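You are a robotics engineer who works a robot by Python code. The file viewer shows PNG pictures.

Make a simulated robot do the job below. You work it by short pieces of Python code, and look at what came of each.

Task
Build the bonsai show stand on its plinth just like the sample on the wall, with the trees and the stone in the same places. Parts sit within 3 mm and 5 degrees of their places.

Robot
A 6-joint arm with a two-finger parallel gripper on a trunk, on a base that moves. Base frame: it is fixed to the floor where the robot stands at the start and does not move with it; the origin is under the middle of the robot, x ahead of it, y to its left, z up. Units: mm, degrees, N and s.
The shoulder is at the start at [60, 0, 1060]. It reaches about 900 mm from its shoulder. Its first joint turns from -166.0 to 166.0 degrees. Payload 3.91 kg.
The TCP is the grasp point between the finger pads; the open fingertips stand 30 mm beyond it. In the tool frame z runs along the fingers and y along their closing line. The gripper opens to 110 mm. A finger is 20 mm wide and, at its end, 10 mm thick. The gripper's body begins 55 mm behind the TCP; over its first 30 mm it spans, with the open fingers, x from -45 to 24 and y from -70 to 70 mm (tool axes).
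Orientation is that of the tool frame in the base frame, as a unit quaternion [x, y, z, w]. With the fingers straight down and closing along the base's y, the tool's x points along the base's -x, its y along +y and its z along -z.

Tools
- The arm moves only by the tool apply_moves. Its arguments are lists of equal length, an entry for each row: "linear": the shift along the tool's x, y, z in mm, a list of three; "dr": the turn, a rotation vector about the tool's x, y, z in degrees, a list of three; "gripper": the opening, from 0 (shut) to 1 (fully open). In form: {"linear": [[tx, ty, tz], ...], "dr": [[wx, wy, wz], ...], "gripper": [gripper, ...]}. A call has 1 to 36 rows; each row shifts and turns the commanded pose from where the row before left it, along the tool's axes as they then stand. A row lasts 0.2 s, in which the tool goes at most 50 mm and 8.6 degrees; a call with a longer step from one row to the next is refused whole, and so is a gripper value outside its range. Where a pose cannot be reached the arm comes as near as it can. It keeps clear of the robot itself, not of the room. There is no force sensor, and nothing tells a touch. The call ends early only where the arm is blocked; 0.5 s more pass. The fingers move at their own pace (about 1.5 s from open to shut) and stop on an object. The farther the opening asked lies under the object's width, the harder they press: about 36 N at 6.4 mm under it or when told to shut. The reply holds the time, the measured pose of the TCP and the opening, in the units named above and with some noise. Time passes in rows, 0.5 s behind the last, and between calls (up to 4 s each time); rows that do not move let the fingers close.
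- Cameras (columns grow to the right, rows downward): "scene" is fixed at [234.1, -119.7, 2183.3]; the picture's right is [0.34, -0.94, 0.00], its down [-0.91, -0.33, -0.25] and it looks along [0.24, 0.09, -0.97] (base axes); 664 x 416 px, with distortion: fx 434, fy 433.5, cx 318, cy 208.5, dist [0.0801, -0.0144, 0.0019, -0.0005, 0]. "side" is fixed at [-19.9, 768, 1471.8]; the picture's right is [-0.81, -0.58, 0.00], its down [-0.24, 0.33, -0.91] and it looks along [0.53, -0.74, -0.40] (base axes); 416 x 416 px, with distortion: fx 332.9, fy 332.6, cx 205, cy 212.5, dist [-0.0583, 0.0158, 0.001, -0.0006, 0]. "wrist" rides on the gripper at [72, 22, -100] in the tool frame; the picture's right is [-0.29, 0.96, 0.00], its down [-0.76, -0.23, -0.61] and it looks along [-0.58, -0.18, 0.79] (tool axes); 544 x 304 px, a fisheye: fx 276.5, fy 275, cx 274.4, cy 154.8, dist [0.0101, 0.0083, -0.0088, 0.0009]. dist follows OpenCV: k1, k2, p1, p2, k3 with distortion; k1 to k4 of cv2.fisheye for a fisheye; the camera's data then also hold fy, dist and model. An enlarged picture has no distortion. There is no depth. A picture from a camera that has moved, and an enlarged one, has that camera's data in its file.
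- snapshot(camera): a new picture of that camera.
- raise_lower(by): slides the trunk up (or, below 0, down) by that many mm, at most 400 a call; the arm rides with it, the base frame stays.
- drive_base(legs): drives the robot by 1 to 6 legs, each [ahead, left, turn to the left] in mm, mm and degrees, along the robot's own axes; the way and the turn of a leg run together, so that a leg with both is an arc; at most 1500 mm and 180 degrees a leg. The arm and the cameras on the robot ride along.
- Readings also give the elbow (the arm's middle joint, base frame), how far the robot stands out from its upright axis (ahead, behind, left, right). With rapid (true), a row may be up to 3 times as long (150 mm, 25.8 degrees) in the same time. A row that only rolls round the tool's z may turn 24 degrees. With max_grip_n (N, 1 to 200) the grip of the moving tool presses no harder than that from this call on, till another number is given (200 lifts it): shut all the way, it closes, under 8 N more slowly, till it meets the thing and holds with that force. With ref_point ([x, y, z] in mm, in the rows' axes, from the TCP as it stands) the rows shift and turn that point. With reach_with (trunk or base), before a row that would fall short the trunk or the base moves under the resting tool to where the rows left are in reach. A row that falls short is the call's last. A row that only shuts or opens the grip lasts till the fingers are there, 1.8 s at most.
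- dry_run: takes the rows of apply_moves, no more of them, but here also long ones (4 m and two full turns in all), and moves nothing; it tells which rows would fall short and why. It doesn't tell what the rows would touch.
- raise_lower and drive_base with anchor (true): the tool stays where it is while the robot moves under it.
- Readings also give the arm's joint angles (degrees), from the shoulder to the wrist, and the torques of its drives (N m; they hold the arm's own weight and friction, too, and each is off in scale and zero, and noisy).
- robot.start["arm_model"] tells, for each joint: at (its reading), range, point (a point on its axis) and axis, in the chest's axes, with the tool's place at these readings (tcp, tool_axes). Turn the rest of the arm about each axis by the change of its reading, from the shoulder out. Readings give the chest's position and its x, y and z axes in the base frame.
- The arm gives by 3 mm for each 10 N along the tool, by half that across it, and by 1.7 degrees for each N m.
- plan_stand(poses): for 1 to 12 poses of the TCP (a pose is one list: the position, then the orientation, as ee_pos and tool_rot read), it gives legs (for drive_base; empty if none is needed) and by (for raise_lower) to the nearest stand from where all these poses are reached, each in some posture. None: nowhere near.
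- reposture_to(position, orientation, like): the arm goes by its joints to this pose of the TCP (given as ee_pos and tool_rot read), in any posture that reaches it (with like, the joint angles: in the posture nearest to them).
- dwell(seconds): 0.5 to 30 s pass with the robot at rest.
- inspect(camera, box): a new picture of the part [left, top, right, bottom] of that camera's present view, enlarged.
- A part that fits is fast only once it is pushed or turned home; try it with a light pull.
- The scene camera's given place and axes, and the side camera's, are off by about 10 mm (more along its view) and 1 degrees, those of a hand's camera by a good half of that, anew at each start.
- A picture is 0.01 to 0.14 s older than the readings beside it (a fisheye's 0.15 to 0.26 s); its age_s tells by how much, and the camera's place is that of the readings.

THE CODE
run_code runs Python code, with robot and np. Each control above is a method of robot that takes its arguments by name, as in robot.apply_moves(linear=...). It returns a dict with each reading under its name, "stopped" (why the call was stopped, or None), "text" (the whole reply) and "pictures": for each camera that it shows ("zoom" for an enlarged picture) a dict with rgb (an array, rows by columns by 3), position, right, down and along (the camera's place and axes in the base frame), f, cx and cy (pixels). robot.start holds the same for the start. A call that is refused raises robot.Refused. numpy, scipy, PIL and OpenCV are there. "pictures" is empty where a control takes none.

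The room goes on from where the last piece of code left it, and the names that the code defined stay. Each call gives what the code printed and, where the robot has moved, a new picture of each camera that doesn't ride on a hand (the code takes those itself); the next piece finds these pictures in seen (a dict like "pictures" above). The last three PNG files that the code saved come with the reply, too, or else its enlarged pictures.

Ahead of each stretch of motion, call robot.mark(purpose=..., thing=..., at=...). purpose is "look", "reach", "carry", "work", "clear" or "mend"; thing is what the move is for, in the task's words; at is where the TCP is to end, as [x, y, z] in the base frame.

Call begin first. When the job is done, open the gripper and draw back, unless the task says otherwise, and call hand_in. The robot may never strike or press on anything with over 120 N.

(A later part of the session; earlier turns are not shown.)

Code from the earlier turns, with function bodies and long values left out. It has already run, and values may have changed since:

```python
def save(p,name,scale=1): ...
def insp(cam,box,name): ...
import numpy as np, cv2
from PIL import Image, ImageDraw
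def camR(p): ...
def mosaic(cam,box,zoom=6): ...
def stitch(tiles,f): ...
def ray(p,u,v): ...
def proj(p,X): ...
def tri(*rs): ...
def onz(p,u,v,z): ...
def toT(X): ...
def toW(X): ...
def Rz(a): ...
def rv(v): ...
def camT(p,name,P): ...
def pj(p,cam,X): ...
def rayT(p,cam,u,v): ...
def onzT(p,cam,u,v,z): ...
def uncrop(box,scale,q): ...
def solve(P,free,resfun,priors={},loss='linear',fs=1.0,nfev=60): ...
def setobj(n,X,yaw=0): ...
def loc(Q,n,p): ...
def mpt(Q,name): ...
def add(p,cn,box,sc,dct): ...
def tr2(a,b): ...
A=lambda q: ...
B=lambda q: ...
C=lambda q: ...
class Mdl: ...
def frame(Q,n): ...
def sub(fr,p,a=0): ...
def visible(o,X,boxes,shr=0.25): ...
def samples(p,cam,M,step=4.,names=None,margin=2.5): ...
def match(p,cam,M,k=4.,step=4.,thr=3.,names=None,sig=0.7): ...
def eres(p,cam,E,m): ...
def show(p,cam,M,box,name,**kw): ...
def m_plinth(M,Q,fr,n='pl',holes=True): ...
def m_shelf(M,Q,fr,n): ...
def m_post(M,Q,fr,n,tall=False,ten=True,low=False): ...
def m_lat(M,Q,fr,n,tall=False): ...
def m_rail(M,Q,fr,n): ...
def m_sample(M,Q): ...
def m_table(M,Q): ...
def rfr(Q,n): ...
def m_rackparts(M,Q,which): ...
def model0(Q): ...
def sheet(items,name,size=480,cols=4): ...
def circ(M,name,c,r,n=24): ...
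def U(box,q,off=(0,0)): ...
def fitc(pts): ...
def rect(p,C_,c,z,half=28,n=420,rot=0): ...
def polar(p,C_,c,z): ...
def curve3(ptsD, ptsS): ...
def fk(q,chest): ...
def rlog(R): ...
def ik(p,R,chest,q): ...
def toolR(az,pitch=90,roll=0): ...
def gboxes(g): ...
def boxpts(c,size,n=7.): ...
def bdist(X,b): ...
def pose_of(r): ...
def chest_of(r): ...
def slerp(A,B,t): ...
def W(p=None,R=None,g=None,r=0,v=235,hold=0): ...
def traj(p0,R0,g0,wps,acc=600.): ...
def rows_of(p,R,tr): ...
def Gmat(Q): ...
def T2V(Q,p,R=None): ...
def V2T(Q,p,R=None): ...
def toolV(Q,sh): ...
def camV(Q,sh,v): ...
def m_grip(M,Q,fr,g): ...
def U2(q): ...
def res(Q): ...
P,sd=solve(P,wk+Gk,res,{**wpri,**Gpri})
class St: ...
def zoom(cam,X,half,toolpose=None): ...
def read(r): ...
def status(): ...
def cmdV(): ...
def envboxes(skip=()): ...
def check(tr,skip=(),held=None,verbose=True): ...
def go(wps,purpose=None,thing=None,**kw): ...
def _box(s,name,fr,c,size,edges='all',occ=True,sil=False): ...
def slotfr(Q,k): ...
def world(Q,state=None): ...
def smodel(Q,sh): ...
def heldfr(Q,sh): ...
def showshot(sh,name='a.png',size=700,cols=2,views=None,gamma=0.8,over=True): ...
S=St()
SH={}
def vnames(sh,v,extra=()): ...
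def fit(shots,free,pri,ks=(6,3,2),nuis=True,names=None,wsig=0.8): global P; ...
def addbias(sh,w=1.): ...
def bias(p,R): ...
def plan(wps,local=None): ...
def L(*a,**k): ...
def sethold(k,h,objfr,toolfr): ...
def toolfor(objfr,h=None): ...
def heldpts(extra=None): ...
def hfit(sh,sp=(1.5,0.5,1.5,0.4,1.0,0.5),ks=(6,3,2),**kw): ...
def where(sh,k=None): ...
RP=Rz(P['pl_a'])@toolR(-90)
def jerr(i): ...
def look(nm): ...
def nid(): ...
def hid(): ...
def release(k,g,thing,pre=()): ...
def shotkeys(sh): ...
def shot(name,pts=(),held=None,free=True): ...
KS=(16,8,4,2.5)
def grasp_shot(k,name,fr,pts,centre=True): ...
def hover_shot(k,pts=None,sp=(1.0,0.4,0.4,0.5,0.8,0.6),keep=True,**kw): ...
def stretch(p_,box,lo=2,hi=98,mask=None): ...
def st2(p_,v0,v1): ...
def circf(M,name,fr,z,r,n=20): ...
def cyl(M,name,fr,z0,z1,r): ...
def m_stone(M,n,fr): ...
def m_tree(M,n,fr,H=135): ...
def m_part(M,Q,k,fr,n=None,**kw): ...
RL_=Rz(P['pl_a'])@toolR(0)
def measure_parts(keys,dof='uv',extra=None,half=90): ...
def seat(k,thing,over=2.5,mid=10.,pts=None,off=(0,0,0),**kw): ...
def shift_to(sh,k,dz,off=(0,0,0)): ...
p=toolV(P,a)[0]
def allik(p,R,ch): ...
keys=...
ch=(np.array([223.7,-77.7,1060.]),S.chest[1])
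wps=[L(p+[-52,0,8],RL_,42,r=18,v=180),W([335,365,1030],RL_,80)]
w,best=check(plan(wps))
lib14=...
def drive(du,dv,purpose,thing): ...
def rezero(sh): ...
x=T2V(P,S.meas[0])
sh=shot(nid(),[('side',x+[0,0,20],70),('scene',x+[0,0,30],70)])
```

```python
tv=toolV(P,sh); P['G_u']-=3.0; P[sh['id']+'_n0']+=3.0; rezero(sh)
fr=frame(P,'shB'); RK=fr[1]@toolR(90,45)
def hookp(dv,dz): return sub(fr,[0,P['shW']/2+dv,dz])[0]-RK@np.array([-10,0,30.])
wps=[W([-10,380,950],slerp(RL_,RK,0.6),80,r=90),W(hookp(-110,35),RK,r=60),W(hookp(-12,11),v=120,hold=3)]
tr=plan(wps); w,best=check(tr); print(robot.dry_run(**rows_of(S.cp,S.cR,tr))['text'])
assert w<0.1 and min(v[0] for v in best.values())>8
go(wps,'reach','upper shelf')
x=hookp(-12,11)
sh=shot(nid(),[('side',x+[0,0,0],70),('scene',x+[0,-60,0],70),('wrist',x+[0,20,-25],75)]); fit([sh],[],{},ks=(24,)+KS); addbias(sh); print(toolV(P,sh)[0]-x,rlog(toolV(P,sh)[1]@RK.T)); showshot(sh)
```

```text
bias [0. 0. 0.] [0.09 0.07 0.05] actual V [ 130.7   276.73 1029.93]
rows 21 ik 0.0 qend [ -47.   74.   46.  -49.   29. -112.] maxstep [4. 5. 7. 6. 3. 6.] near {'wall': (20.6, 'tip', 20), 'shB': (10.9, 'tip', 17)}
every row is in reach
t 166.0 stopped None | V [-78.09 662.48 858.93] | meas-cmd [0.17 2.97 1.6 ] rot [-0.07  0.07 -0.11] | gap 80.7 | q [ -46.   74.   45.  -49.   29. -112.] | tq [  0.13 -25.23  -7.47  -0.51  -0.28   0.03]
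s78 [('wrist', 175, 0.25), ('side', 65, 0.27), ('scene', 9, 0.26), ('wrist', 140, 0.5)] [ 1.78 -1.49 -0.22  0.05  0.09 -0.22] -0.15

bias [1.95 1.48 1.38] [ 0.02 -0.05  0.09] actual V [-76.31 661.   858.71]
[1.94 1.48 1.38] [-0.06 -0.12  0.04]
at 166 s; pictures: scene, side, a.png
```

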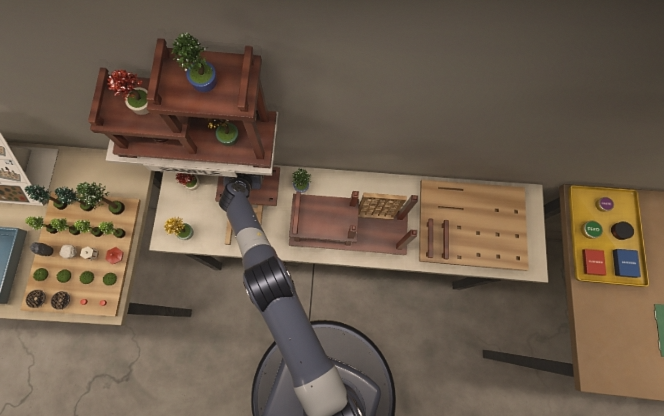

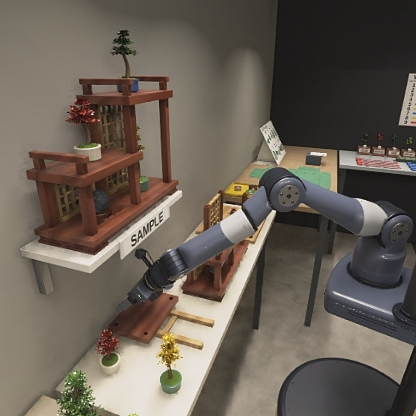

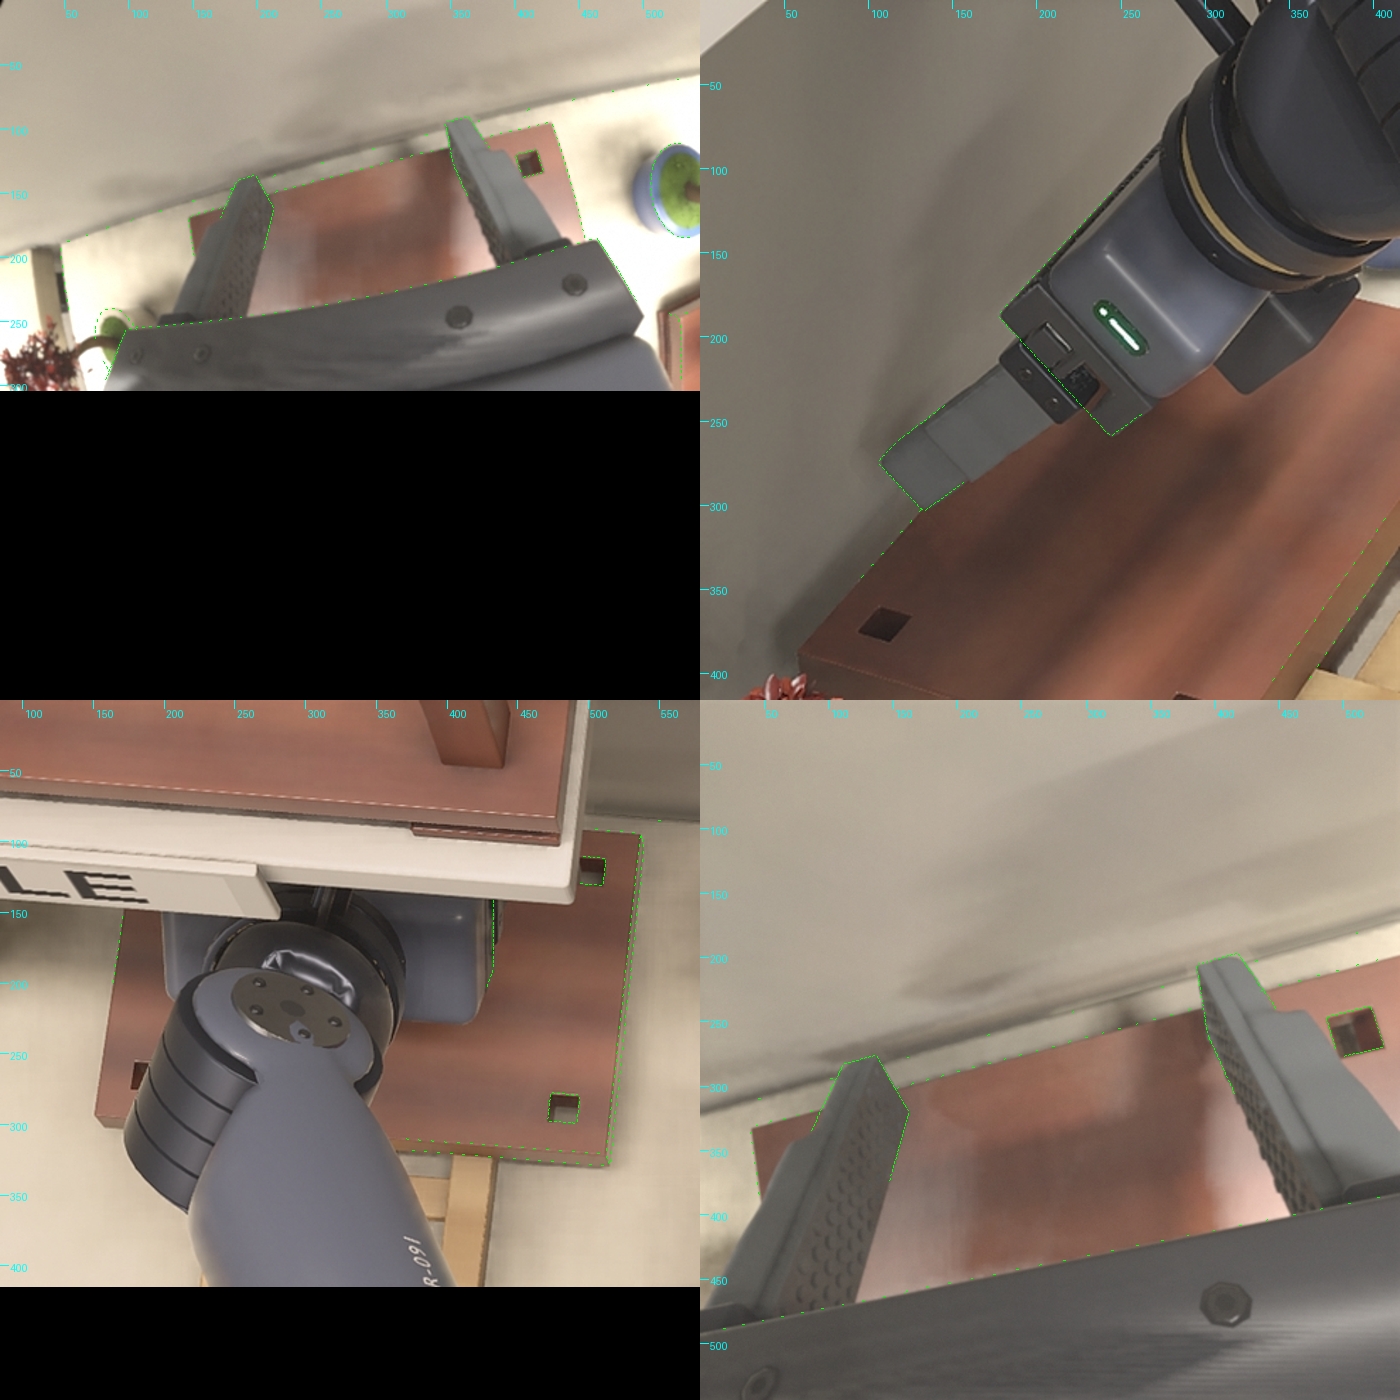

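```python
import inspect as _i
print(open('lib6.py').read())
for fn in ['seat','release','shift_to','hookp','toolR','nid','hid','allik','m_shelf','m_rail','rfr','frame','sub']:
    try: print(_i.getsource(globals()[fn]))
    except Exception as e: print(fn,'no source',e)
showshot(SH['s78'],'a.png',size=700)
robot.snapshot(camera='scene'); 
Image.fromarray(robot.snapshot(camera='scene')['pictures']['scene']['rgb']).resize((1328,832)).save('b.png')
Image.fromarray(robot.snapshot(camera='side')['pictures']['side']['rgb']).resize((832,832)).save('c.png')
```

```text
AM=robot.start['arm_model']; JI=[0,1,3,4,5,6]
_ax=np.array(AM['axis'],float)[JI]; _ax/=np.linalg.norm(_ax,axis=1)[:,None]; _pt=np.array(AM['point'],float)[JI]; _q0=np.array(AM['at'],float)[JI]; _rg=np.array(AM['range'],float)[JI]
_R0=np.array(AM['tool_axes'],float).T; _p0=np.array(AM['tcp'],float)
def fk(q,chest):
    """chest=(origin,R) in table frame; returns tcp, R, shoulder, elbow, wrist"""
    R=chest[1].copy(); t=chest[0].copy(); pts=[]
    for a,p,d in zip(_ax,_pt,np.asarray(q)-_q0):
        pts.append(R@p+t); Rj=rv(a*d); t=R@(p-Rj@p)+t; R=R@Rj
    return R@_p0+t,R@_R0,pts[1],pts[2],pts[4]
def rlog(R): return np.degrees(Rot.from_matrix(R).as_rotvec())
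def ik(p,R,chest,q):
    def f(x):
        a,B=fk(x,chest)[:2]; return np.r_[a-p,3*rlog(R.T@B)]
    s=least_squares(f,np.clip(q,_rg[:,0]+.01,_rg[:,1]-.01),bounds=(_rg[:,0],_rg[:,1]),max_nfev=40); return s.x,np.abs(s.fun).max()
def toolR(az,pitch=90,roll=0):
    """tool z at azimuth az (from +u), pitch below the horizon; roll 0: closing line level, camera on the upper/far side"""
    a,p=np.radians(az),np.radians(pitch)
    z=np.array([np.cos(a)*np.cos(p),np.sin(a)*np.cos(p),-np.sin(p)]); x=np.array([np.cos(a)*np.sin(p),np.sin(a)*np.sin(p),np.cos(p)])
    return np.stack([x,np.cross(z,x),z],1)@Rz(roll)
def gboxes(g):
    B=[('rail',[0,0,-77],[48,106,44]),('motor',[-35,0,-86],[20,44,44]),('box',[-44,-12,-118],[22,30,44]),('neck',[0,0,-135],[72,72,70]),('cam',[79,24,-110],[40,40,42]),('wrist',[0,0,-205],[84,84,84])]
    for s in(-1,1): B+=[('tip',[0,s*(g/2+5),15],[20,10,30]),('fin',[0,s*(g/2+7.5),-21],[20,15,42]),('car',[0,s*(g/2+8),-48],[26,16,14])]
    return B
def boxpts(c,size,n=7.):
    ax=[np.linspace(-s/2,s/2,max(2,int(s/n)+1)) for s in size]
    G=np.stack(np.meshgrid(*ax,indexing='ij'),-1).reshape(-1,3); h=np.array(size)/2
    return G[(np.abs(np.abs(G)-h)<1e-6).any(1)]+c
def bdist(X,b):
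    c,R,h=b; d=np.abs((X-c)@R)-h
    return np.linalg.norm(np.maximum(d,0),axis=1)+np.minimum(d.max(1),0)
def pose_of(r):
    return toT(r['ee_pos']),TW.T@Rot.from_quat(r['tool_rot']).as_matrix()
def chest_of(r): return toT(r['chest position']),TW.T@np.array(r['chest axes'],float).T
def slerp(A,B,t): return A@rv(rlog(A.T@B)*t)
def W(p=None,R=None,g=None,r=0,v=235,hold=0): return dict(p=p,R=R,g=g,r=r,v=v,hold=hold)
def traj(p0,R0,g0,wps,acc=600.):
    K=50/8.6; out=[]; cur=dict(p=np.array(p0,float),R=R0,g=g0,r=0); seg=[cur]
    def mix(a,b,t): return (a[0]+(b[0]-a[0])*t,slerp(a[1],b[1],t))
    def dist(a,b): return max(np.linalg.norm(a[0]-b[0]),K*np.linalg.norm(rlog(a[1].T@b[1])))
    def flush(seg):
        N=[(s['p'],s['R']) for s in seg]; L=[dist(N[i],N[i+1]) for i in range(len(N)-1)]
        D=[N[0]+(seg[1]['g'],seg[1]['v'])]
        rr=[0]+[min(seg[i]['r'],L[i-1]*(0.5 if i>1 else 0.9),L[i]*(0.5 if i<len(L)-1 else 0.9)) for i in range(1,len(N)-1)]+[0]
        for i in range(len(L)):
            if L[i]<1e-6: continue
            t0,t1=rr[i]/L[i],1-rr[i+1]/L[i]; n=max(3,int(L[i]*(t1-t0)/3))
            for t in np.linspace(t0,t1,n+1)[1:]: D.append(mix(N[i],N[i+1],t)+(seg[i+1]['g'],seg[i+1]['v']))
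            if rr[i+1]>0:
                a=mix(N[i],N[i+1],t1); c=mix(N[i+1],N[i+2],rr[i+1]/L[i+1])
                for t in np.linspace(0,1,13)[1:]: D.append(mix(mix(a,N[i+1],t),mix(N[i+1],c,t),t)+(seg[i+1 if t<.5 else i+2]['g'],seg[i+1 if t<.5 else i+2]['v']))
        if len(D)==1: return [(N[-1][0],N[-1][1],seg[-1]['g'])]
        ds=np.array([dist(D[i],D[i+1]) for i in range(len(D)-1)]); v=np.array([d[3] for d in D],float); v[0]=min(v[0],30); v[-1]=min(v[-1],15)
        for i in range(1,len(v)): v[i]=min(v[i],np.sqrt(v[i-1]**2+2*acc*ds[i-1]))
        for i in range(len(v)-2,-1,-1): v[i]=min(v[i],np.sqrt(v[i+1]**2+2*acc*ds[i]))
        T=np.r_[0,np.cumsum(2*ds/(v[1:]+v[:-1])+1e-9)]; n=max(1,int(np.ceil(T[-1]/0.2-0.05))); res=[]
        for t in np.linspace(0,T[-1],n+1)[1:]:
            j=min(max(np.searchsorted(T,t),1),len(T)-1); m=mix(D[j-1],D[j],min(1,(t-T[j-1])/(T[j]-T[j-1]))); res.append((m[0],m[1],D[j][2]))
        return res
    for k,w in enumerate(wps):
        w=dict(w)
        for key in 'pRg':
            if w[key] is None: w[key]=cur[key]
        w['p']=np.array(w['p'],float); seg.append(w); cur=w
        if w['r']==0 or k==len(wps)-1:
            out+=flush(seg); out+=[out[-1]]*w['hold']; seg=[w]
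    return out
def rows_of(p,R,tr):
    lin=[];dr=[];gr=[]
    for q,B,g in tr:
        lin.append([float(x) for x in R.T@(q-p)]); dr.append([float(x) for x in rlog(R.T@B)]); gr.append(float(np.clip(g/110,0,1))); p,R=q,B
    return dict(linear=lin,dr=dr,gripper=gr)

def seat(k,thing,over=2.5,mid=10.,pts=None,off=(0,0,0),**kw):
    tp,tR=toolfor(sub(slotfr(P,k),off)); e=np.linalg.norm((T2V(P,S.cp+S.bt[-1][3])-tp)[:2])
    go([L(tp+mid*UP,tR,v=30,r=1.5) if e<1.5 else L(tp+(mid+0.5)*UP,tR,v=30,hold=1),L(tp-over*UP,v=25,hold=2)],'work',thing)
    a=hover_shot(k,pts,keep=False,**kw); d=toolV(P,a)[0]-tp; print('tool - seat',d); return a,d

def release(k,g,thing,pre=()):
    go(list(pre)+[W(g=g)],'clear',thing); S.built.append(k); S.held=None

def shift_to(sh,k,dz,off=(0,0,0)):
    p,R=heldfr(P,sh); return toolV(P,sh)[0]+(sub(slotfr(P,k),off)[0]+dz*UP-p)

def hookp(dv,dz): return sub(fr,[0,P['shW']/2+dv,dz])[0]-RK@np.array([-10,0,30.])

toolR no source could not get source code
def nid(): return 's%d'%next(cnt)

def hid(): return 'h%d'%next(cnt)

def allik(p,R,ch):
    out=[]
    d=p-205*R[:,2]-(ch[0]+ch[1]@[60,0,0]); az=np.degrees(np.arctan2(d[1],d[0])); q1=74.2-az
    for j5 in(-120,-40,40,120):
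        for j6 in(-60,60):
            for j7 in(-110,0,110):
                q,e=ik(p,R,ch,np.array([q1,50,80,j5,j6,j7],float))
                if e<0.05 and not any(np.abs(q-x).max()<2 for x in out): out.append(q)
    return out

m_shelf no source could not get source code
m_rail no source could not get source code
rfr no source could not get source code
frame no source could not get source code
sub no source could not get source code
at 166 s; pictures: a.png, b.png, c.png
```

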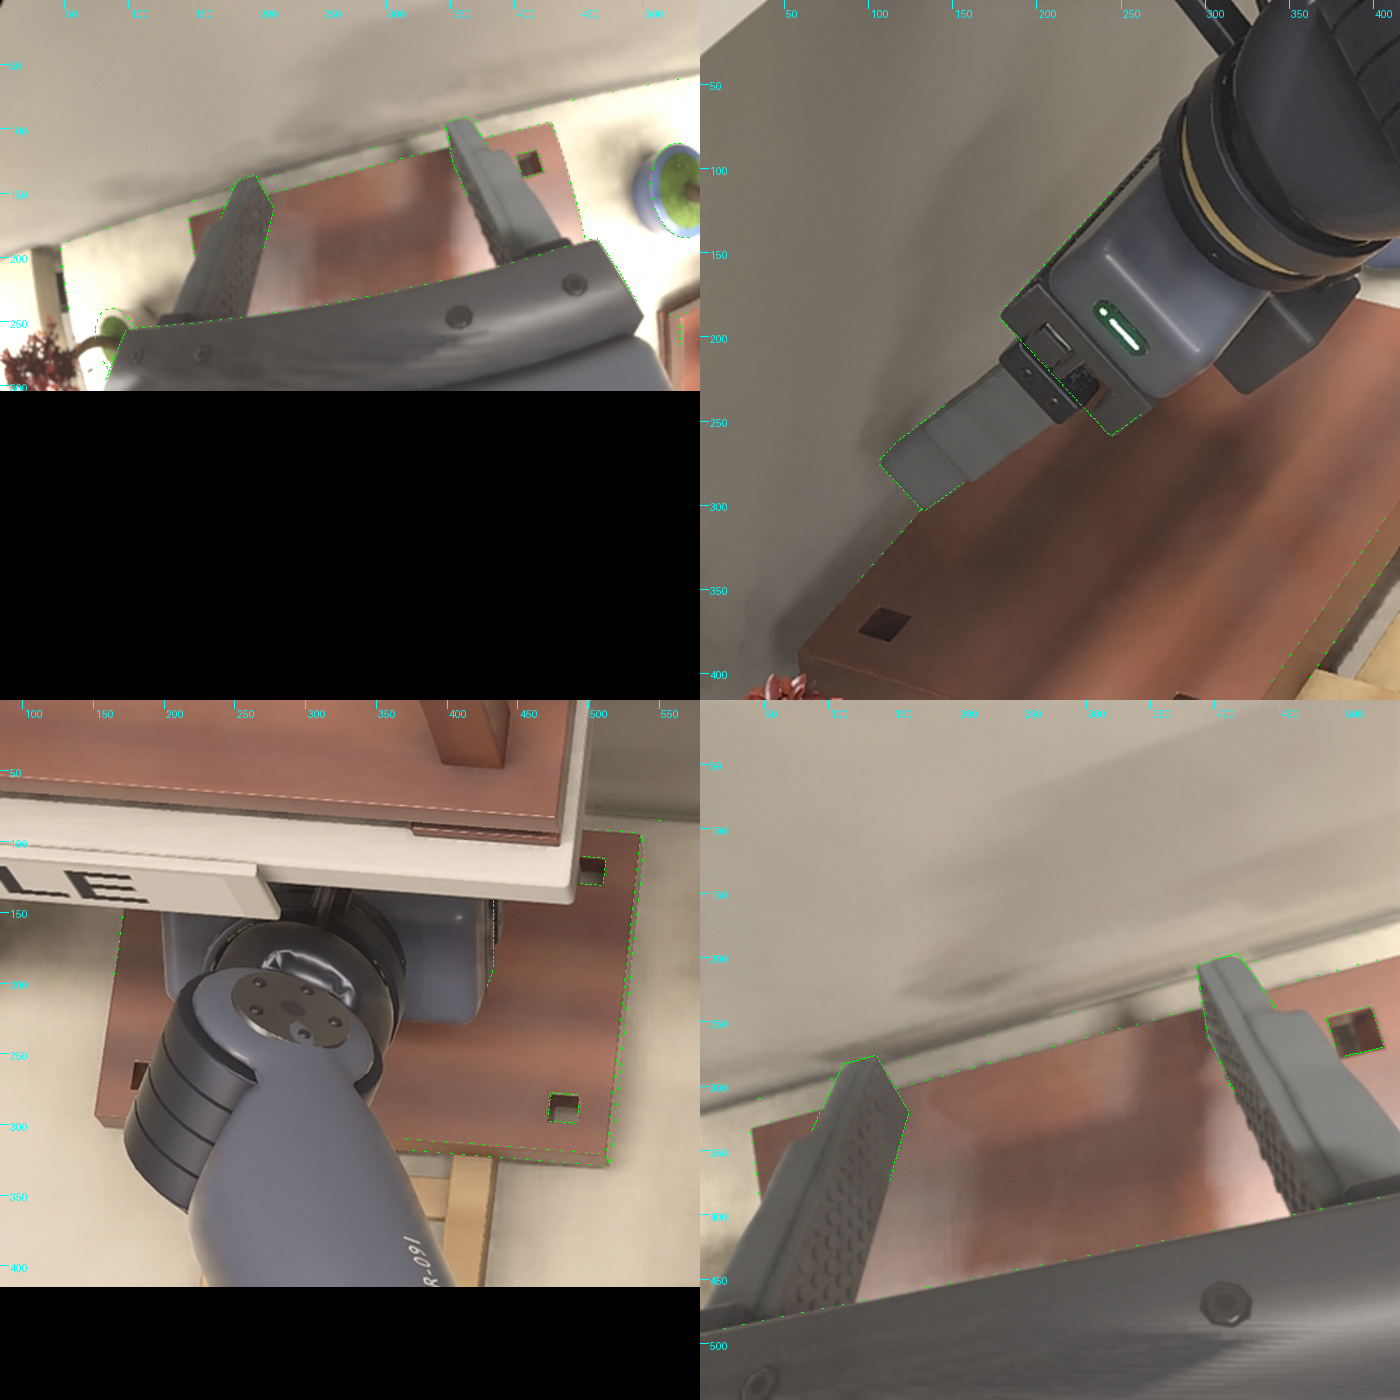

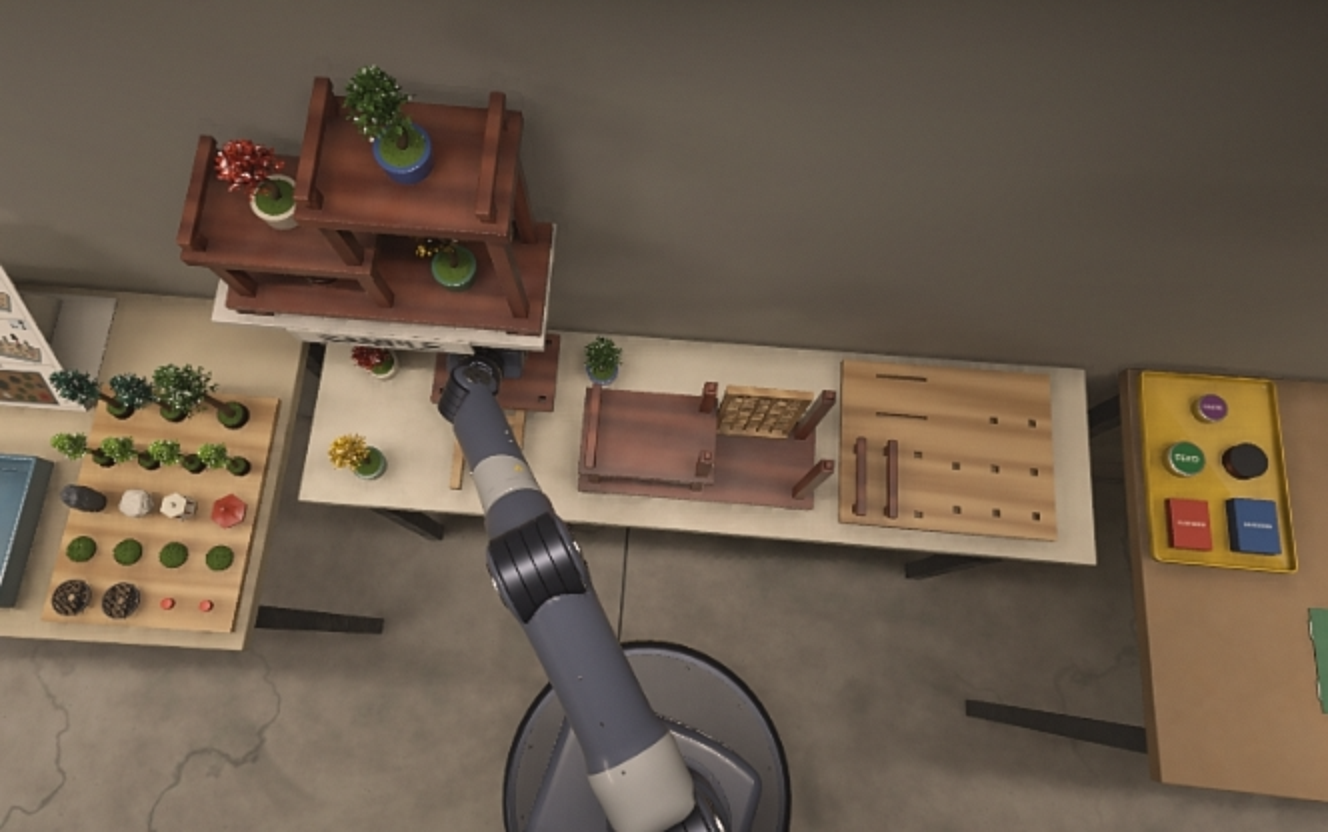

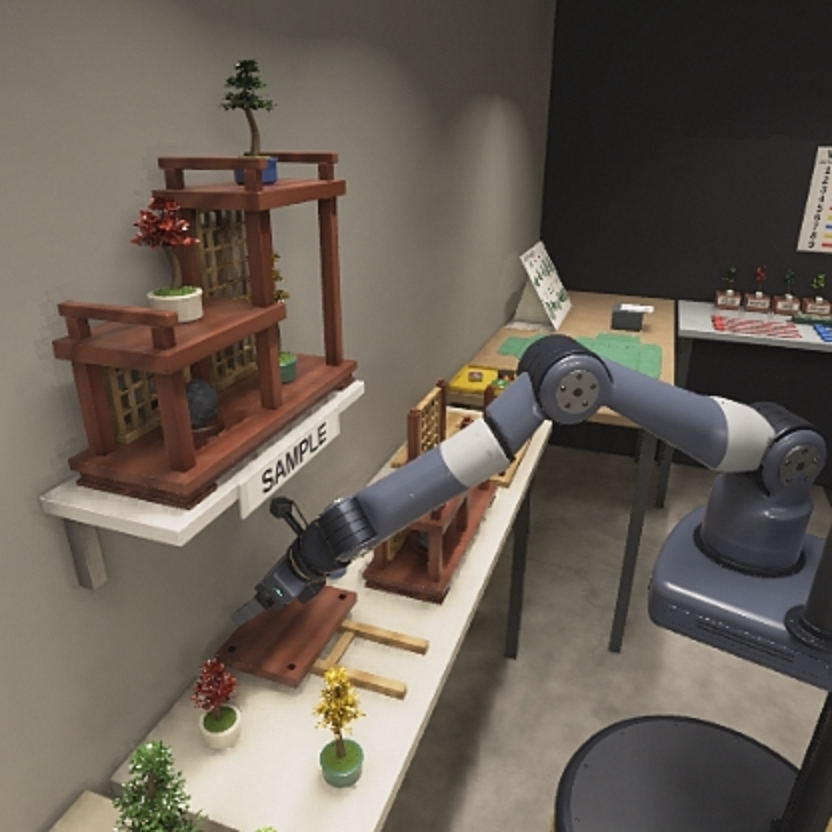

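```python
print(fr[0], rlog(fr[1]), P['shW'],P['shL'] if 'shL' in P else None, toolV(P,SH['s78'])[0], rlog(toolV(P,SH['s78'])[1].T@RK))
tp,tR=toolV(P,SH['s78'])
for s in(-1,1):
    print('near corner',tp+tR@[-10,s*45,30],'far corner',tp+tR@[10,s*45,30])
print(hookp(4.8,3),hookp(4.8,-4))
w=[L(hookp(4.8,4),RK,v=40,r=2),L(hookp(4.8,-4),v=25,r=1),L(hookp(4.8-45,-4),v=70,hold=3)]
check(plan(w));
w2=w[:2]+[L(hookp(4.8-185,-4),v=70,hold=3)]
check(plan(w2),skip=['shB']);
```

```text
[-78.43 620.78 818.05] [ 0.    0.   -0.26] 129.75026437812576 195.77311587124956 [-76.31 661.   858.71] [0.06 0.06 0.11]
near corner [-121.19  675.28  830.32] far corner [-121.17  689.44  844.44]
near corner [-31.2  674.93 830.5 ] far corner [-31.17 689.09 844.63]
[-78.17 676.31 849.33] [-78.17 676.31 842.33]
rows 11 ik 0.0 qend [-48.  72.  54. -59.  26. -99.] maxstep [1. 2. 4. 3. 1. 4.] near {'batten': (11.9, 'tip', 4), 'wall': (5.2, 'tip', 2), 'shB': (-5.4, 'tip', 10)}
rows 21 ik 0.0 qend [-57.  60.  83. -89.  28. -58.] maxstep [1. 2. 4. 4. 1. 4.] near {'batten': (11.9, 'tip', 4), 'wall': (5.2, 'tip', 2)}
at 166 s; pictures: none, as the robot has not moved
```

```python
go(w,'work','upper shelf')
def shelf_shot(pts,guess=None,sp=(5,8,3)):
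    if guess is not None: P['shB_v']=guess
    sh=shot(nid(),pts); pri={k:(P[k],s) for k,s in zip(['shB_u','shB_v','shB_a'],sp)}
    fit([sh],list(pri),pri,ks=(24,)+KS); addbias(sh); return sh
print({k:P[k] for k in P if k.startswith('shB')})
o=fr[0]+[0,-44,0]
sh=shelf_shot([('side',o+[0,0,10],120),('scene',o,130),('wrist',o+[0,50,0],110)],guess=P['shB_v']-43)
showshot(sh)
```

```text
t 168.3 stopped None | V [-80.13 633.66 842.84] | meas-cmd [0.2  3.83 1.89] rot [0.21 0.02 0.04] | gap 80.7 | q [ -48.   72.   53.  -59.   26. -100.] | tq [ -0.74 -21.32  -5.13   0.03   0.1   -0.02]
{'shB_u': np.float64(-78.42601906236531), 'shB_v': np.float64(620.7790931575412), 'shB_z': np.float64(818.0453666998153), 'shB_a': np.float64(-0.2598351102067157)}
s79 [('wrist', 172, 0.4), ('side', 60, 0.31), ('scene', 46, 0.46), ('wrist', 158, 0.38)] [ 1.12 -2.35  0.85 -0.02  0.09 -0.1 ] -0.11
shB_u -79.98(0.25) | shB_v 577.71(0.20) | shB_a -0.33(0.15)
bias [1.32 1.47 2.74] [ 0.3  -0.07  0.09] actual V [-79.01 631.3  843.69]
at 168 s; pictures: scene, side, a.png
```

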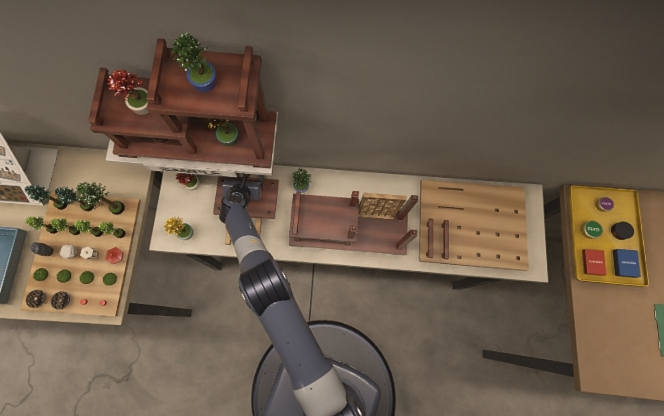

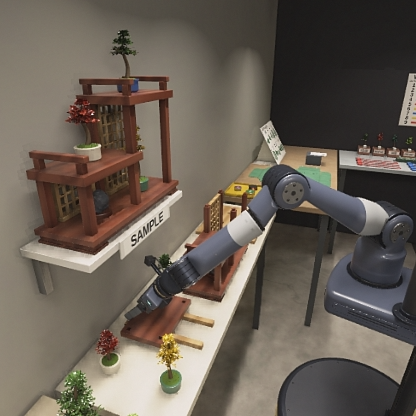

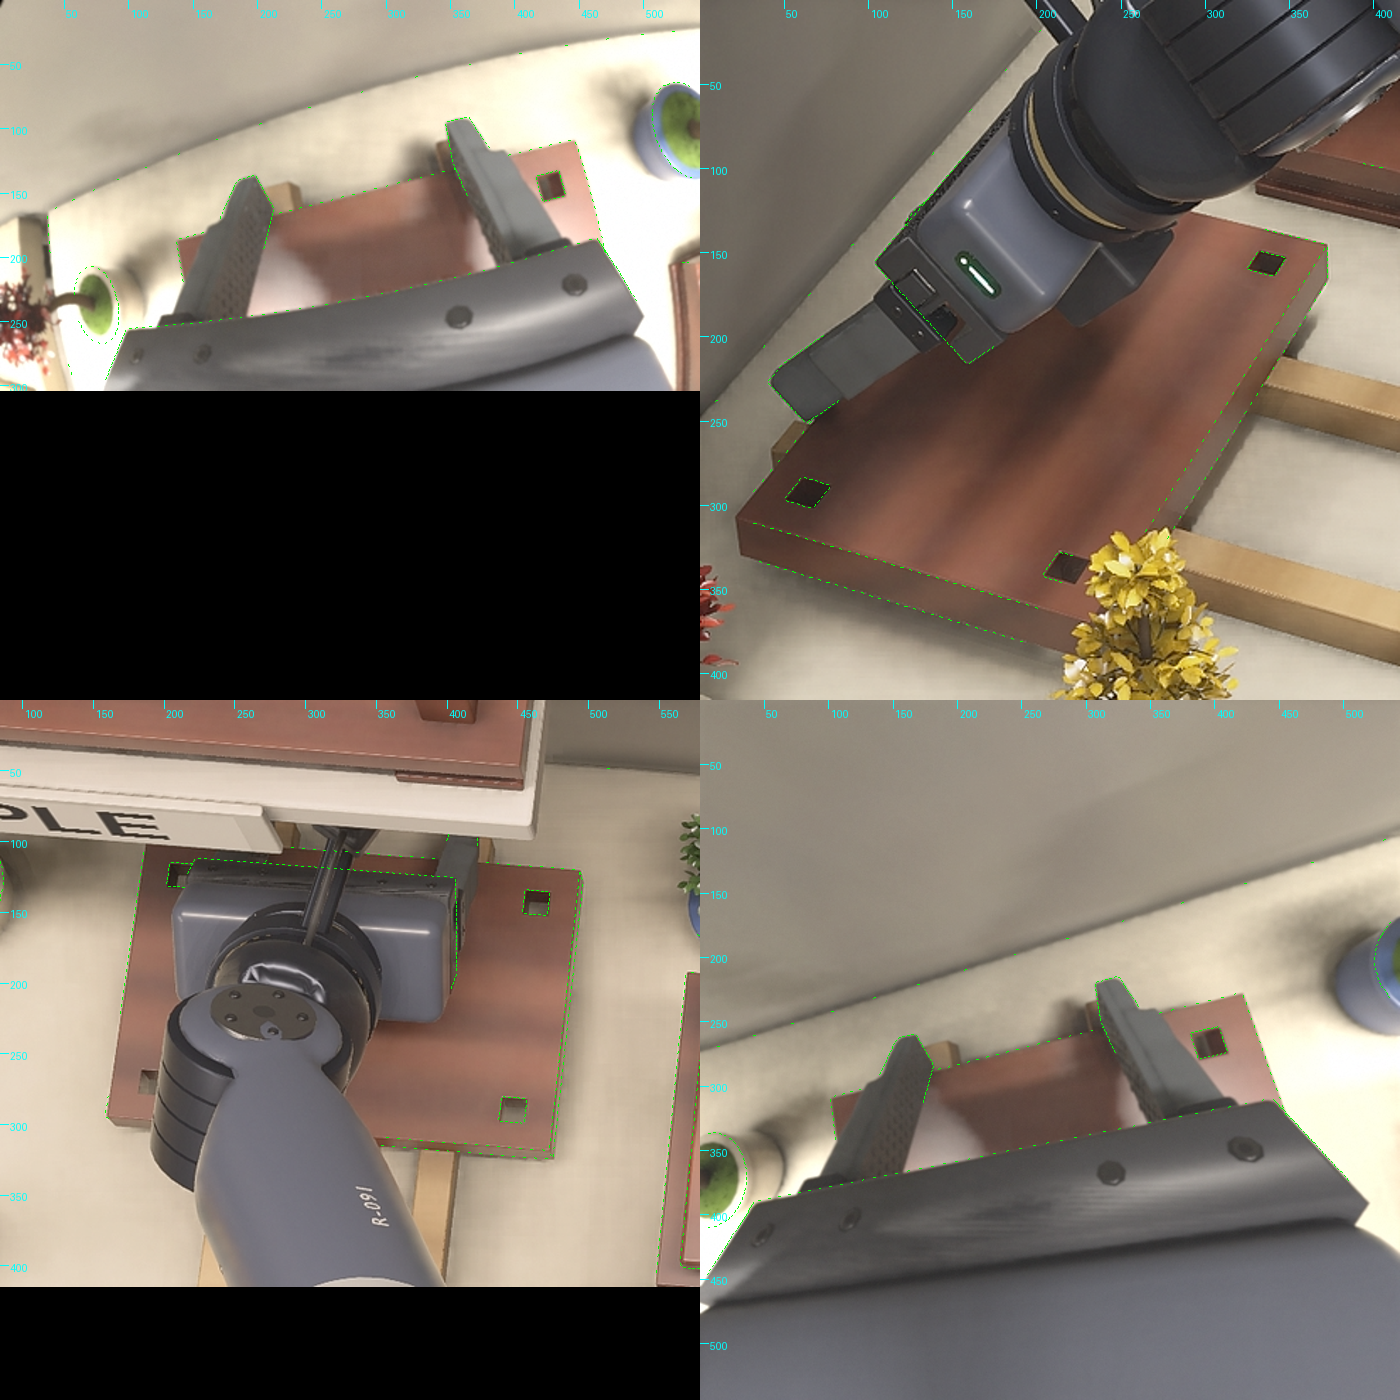

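```python
print({k:round(float(P[k]),2) for k in P if k.startswith('shF') or k.startswith('tab')})
for k,s in SH.items():
    if s.get('held') and s['held'][0]=='lo':
        h=s['held'][1]; print(k,h,np.array([P[h+'_%d'%i] for i in range(6)]),s['g'],toolV(P,s)[0]); last=s
print(S.hR[h], rlog(toolV(P,last)[1].T@toolR(90,0,90)), toolV(P,last)[1])
```

```text
{'shF_u': -79.37, 'shF_v': 460.68, 'shF_z': 818.14, 'shF_a': -0.27, 'tab_u': 879.36, 'tab_v': 380.86, 'tab_z': 784.68, 'tab_a': -0.28, 'tabW': 318.37, 'tabL': 1248.28}
s45 h44 [-0.21 -8.1  77.55 -0.11  0.12 -0.09] 16.7 [-82.67 384.42 834.83]
s46 h44 [-0.21 -8.1  77.55 -0.11  0.12 -0.09] 16.7 [172.53 423.77 939.1 ]
s47 h44 [-0.21 -8.1  77.55 -0.11  0.12 -0.09] 16.7 [173.55 421.08 935.81]
s48 h44 [-0.21 -8.1  77.55 -0.11  0.12 -0.09] 16.7 [173.69 421.31 923.52]
[[ 1.  0.  0.]
 [ 0.  0. -1.]
 [-0.  1.  0.]] [-0.75 -0.06  0.  ] [[ 1.    0.    0.  ]
 [-0.    0.01  1.  ]
 [ 0.   -1.    0.01]]
at 168 s; pictures: none, as the robot has not moved
```

```python
RE=toolR(60,0,90); print(RE)
gp=np.array([-80.5-37,378,809.8]); ax=RE[:,2]
e=hookp(-172.8,-7)+[-1.2,0,0]
wa=[L(hookp(4.8-60,-7)+[-1.2,0,0],v=60,r=10),L(e,v=110,hold=1)]
wb=[W(e+[0,4,22],RK,g=23.5,v=120,r=15),W([-105,405,885],slerp(RK,RE,0.4),r=45),W(gp-62*ax+[0,0,14],slerp(RK,RE,0.95),r=20),W(gp-48*ax,RE,v=120,hold=3)]
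v0,u0=P['shB_v'],P['shB_u']
check(plan(wa),skip=['shB'])
P['shB_v']=441.;P['shB_u']=-80.5
tr=plan(wa+wb); n=len(plan(wa)); sv=(S.cp,S.cR,S.q)
check(tr,skip=['shB'])
q=S.q.copy()
for p,R,g in tr:
    q,_=ik(p,R,S.chest,q); pv,Rv=T2V(P,p,R)
    B=envboxes()['shB']; d=min(bdist(pv+boxpts(cc,s)@Rv.T,b).min() for nme,cc,s in gboxes(50) for b in B)
    print(pv.round(0),q.round(0),round(d,1))
P['shB_v'],P['shB_u']=v0,u0
```

```text
[[ 0.87  0.    0.5 ]
 [-0.5  -0.    0.87]
 [ 0.   -1.    0.  ]]
rows 9 ik 0.0 qend [-57.  61.  81. -89.  28. -59.] maxstep [1. 2. 4. 5. 1. 6.] near {'tab': (23.6, 'tip', 8), 'batten': (7.6, 'tip', 8)}
rows 29 ik 0.0 qend [-86.  88.  61. -81.  95.  59.] maxstep [ 3.  3.  5.  9.  6. 17.] near {'tab': (19.7, 'tip', 28), 'batten': (7.6, 'tip', 8)}
[-81. 620. 838.] [-49.  71.  56. -62.  26. -95.] 49.9
[-81. 607. 837.] [-49.  70.  59. -66.  26. -91.] 39.8
[-81. 587. 837.] [-51.  68.  64. -71.  25. -84.] 32.3
[-81. 568. 837.] [-52.  66.  68. -76.  26. -78.] 32.0
[-81. 548. 837.] [-53.  65.  72. -80.  26. -73.] 32.0
[-81. 529. 837.] [-54.  63.  75. -84.  27. -67.] 19.4
[-81. 509. 837.] [-56.  62.  79. -87.  27. -62.] 6.3
[-81. 497. 837.] [-57.  61.  81. -89.  28. -59.] 0.2
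[-81. 497. 837.] [-57.  61.  81. -89.  28. -59.] 0.2
[-82. 499. 853.] [-56.  59.  81. -86.  28. -63.] 9.7
[-85. 489. 862.] [-58.  58.  84. -93.  30. -50.] 13.9
[-89. 472. 866.] [ -61.   58.   88. -102.   34.  -33.] 15.9
[-93. 455. 870.] [ -63.   58.   90. -107.   39.  -19.] 18.2
[-98. 438. 874.] [ -66.   58.   92. -109.   45.   -8.] 20.7
[-102.  421.  878.] [ -69.   59.   93. -109.   51.    1.] 23.5
[-107.  406.  880.] [ -73.   60.   94. -107.   57.   10.] 23.6
[-112.  394.  875.] [ -75.   63.   92. -105.   63.   17.] 18.1
[-117.  383.  867.] [ -78.   66.   90. -103.   68.   24.] 9.9
[-123.  373.  860.] [ -80.   69.   87. -100.   73.   30.] 2.0
[-128.  363.  852.] [-82.  73.  83. -96.  78.  36.] -5.6
[-134.  353.  844.] [-84.  76.  79. -92.  82.  41.] -2.1
[-139.  343.  837.] [-85.  79.  75. -89.  86.  46.] 6.5
[-145.  333.  829.] [-87.  82.  70. -85.  90.  51.] 15.2
[-148.  326.  822.] [-87.  84.  65. -82.  93.  55.] 21.6
[-146.  330.  814.] [-87.  86.  63. -81.  95.  57.] 20.7
[-143.  335.  808.] [-86.  88.  61. -81.  95.  59.] 17.8
[-143.  335.  808.] [-86.  88.  61. -81.  95.  59.] 17.8
[-143.  335.  808.] [-86.  88.  61. -81.  95.  59.] 17.8
[-143.  335.  808.] [-86.  88.  61. -81.  95.  59.] 17.8
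at 168 s; pictures: none, as the robot has not moved
```

```python
wb=[W(e+[0,4,24],RK,v=120,r=15),W([-103,415,892],slerp(RK,RE,0.4),g=23.5,r=45),W([-146,326,872],slerp(RK,RE,0.9),r=40),W(gp-56*ax,RE,v=150,hold=3)]
P['shB_v']=441.;P['shB_u']=-80.5
tr=plan(wa+wb); check(tr,skip=['shB'])
B=envboxes()['shB']; g=80; out=[]
for p,R,gc in tr[8:]:
    pv,Rv=T2V(P,p,R); g=max(gc,g-12)
    out.append(round(float(min(bdist(pv+boxpts(cc,s)@Rv.T,b).min() for nme,cc,s in gboxes(g) for b in B))))
print(out)
print(robot.dry_run(**rows_of(S.cp,S.cR,tr[:36]))['text'][:400])
P['shB_v'],P['shB_u']=v0,u0
```

```text
rows 29 ik 0.0 qend [-87.  88.  61. -80.  96.  59.] maxstep [ 3.  5.  5.  9.  6. 17.] near {'tab': (23.6, 'tip', 8), 'batten': (7.6, 'tip', 8)}
[0, 10, 16, 19, 23, 29, 36, 39, 38, 36, 34, 32, 31, 31, 29, 21, 18, 17, 17, 17, 17]
every row is in reach
at 168 s; pictures: scene, side
```

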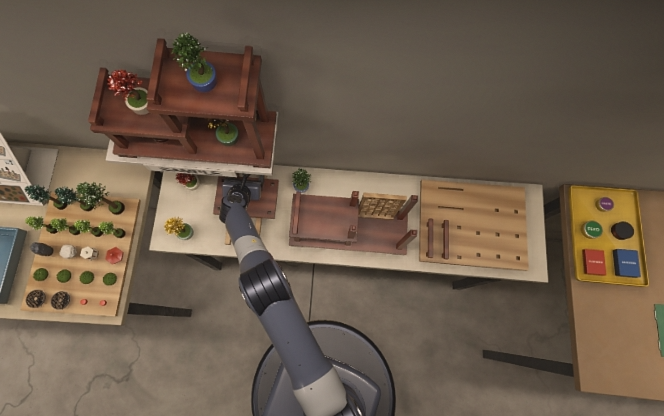

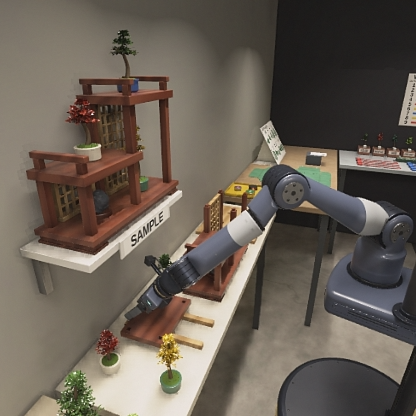

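```python
wa[-1]['hold']=2
go(wa,'work','upper shelf')
o=np.array([-80.5,441,818.])
sh=shelf_shot([('side',o+[0,0,10],130),('scene',o,130),('wrist',o+[0,50,0],110)],guess=441.)
showshot(sh)
```

```text
t 170.4 stopped None | V [-81.22 500.12 841.2 ] | meas-cmd [0.28 2.88 4.61] rot [ 0.6  -0.1  -0.04] | gap 80.8 | q [-57.  61.  81. -89.  28. -60.] | tq [ -2.42 -14.51  -1.78   0.39  -0.75  -0.01]
s80 [('wrist', 207, 0.36), ('side', 81, 0.33), ('scene', 72, 0.29), ('wrist', 195, 0.44)] [ 1.84 -1.5   0.56  0.11  0.05 -0.08] -0.3
shB_u -80.35(0.22) | shB_v 443.26(0.18) | shB_a -0.24(0.15)
bias [2.12 1.37 5.18] [ 0.65 -0.09  0.09] actual V [-79.38 498.62 841.77]
at 170 s; pictures: scene, side, a.png
```

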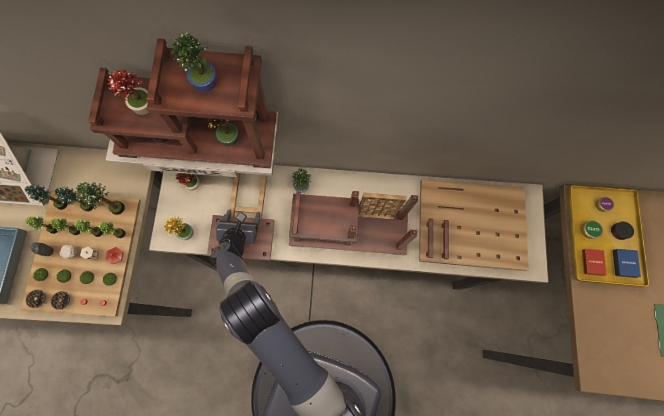

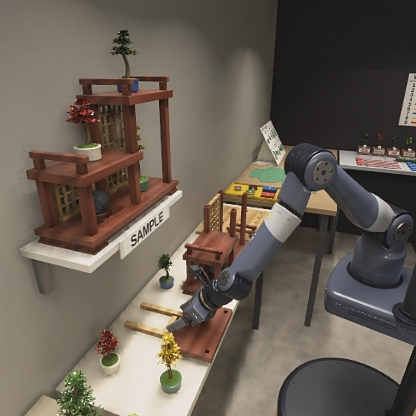

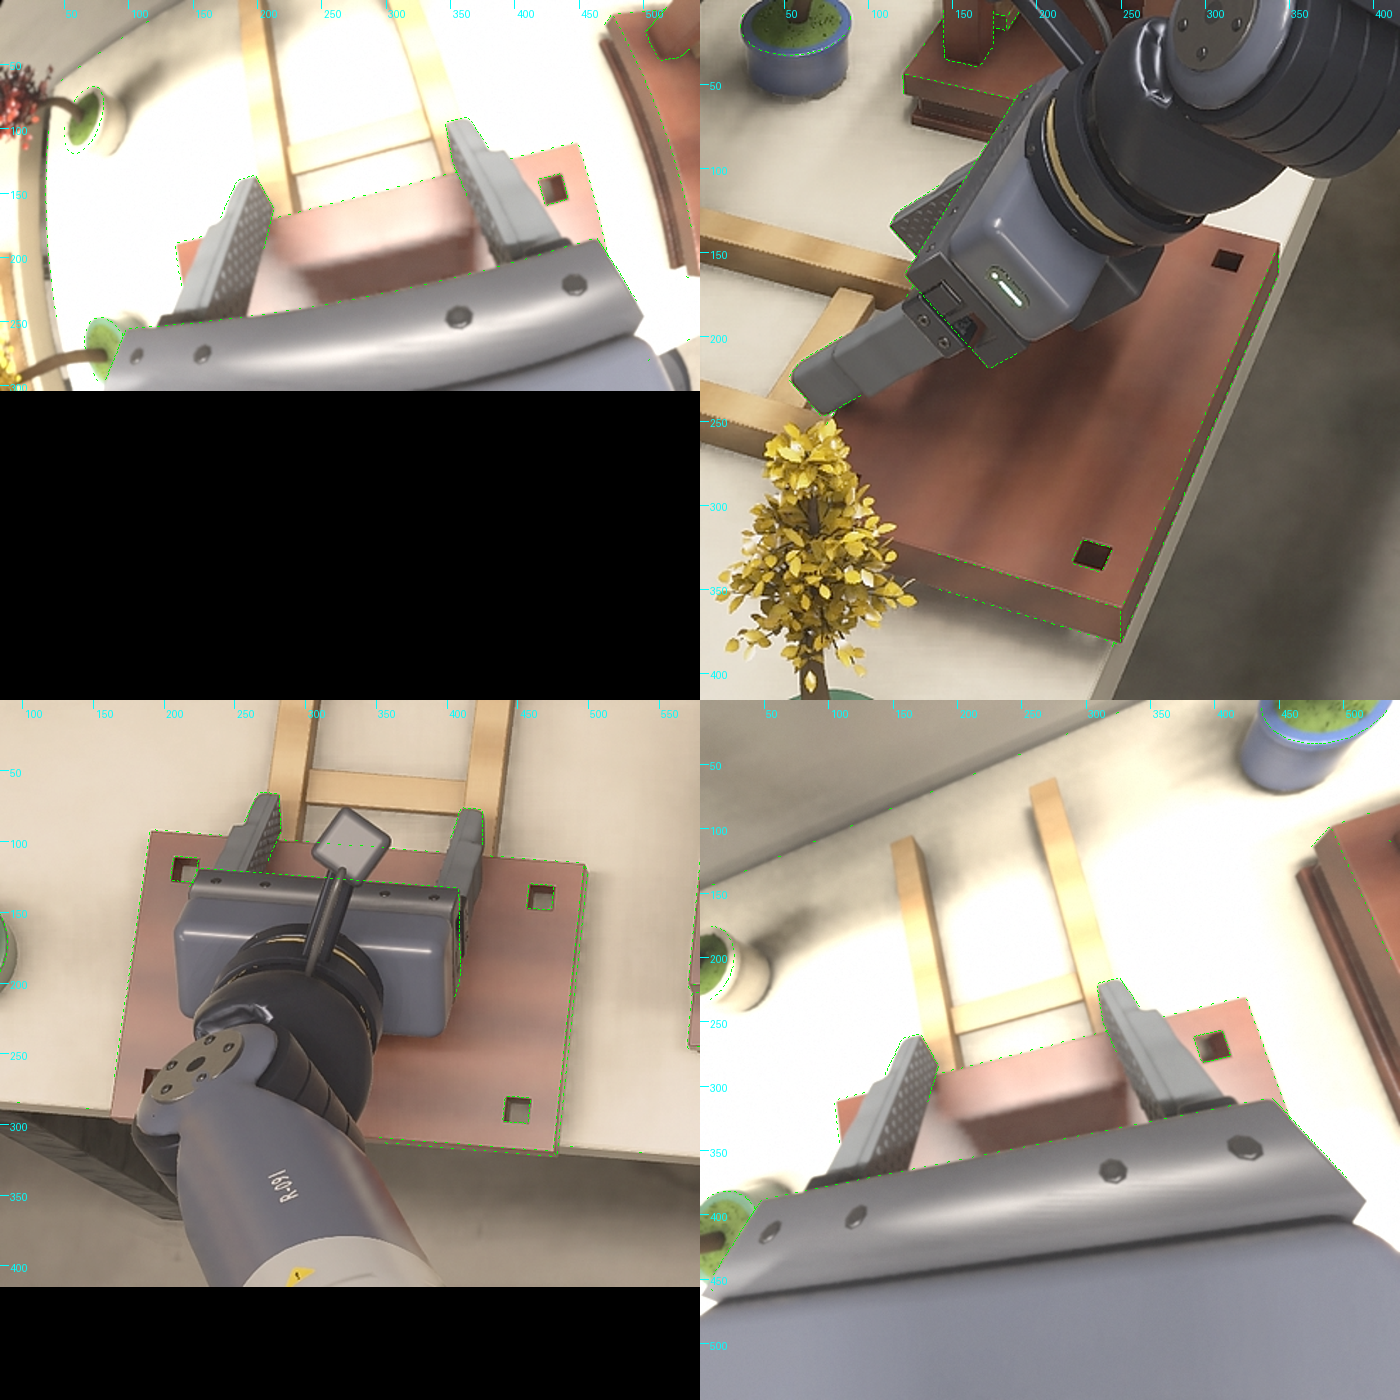

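```python
S.bt=[b for b in S.bt if b[0] not in('s79','s80')]
gp=np.array([P['shB_u']-37.3,378.3,809.8])
wb=[W(e+[0,4,24],RK,v=120,r=15),W([-103,415,892],slerp(RK,RE,0.4),g=23.5,r=45),W([-146,326,872],slerp(RK,RE,0.9),r=40),W(gp-50*ax,RE,v=150,hold=3)]
err,best=check(plan(wb),skip=[])
assert err<0.5
go(wb,'reach','upper shelf')
o=frame(P,'shB')[0]
sh=shelf_shot([('side',gp+[-10,-10,0],75),('scene',gp+[0,10,0],90),('wrist',gp+[0,5,0],80),('side',o,130)],sp=(.3,.3,.15))
tp,tR=toolV(P,sh); print('off',tp-(gp-50*ax),rlog(tR@RE.T))
showshot(sh,views=[0,1,2,3])
```

```text
rows 20 ik 0.0 qend [-86.  88.  61. -81.  95.  59.] maxstep [ 3.  5.  5.  9.  6. 17.] near {'tab': (21.0, 'tip', 16), 'batten': (15.8, 'tip', 0), 'shB': (3.7, 'tip', 0)}
t 175.3 stopped None | V [-143.4   337.54  809.1 ] | meas-cmd [0.71 3.64 0.32] rot [-0.02  0.12 -0.2 ] | gap 23.7 | q [-86.  88.  60. -81.  96.  58.] | tq [ -0.42 -21.65  -3.53  -0.61   0.99  -0.03]
s81 [('wrist', 141, 0.51), ('side', 61, 0.43), ('scene', 63, 0.4), ('wrist', 198, 0.41), ('side', 44, 0.37)] [ 2.11 -3.17 -0.62  0.11 -0.04 -0.08] -0.02
shB_u -80.23(0.25) | shB_v 443.45(0.28) | shB_a -0.24(0.15)
bias [ 2.81  0.46 -0.3 ] [ 0.03 -0.01 -0.16] actual V [-141.29  334.37  808.47]
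off [ 1.36 -0.63 -1.33] [-0.01  0.01 -0.23]
at 175 s; pictures: scene, side, a.png
```

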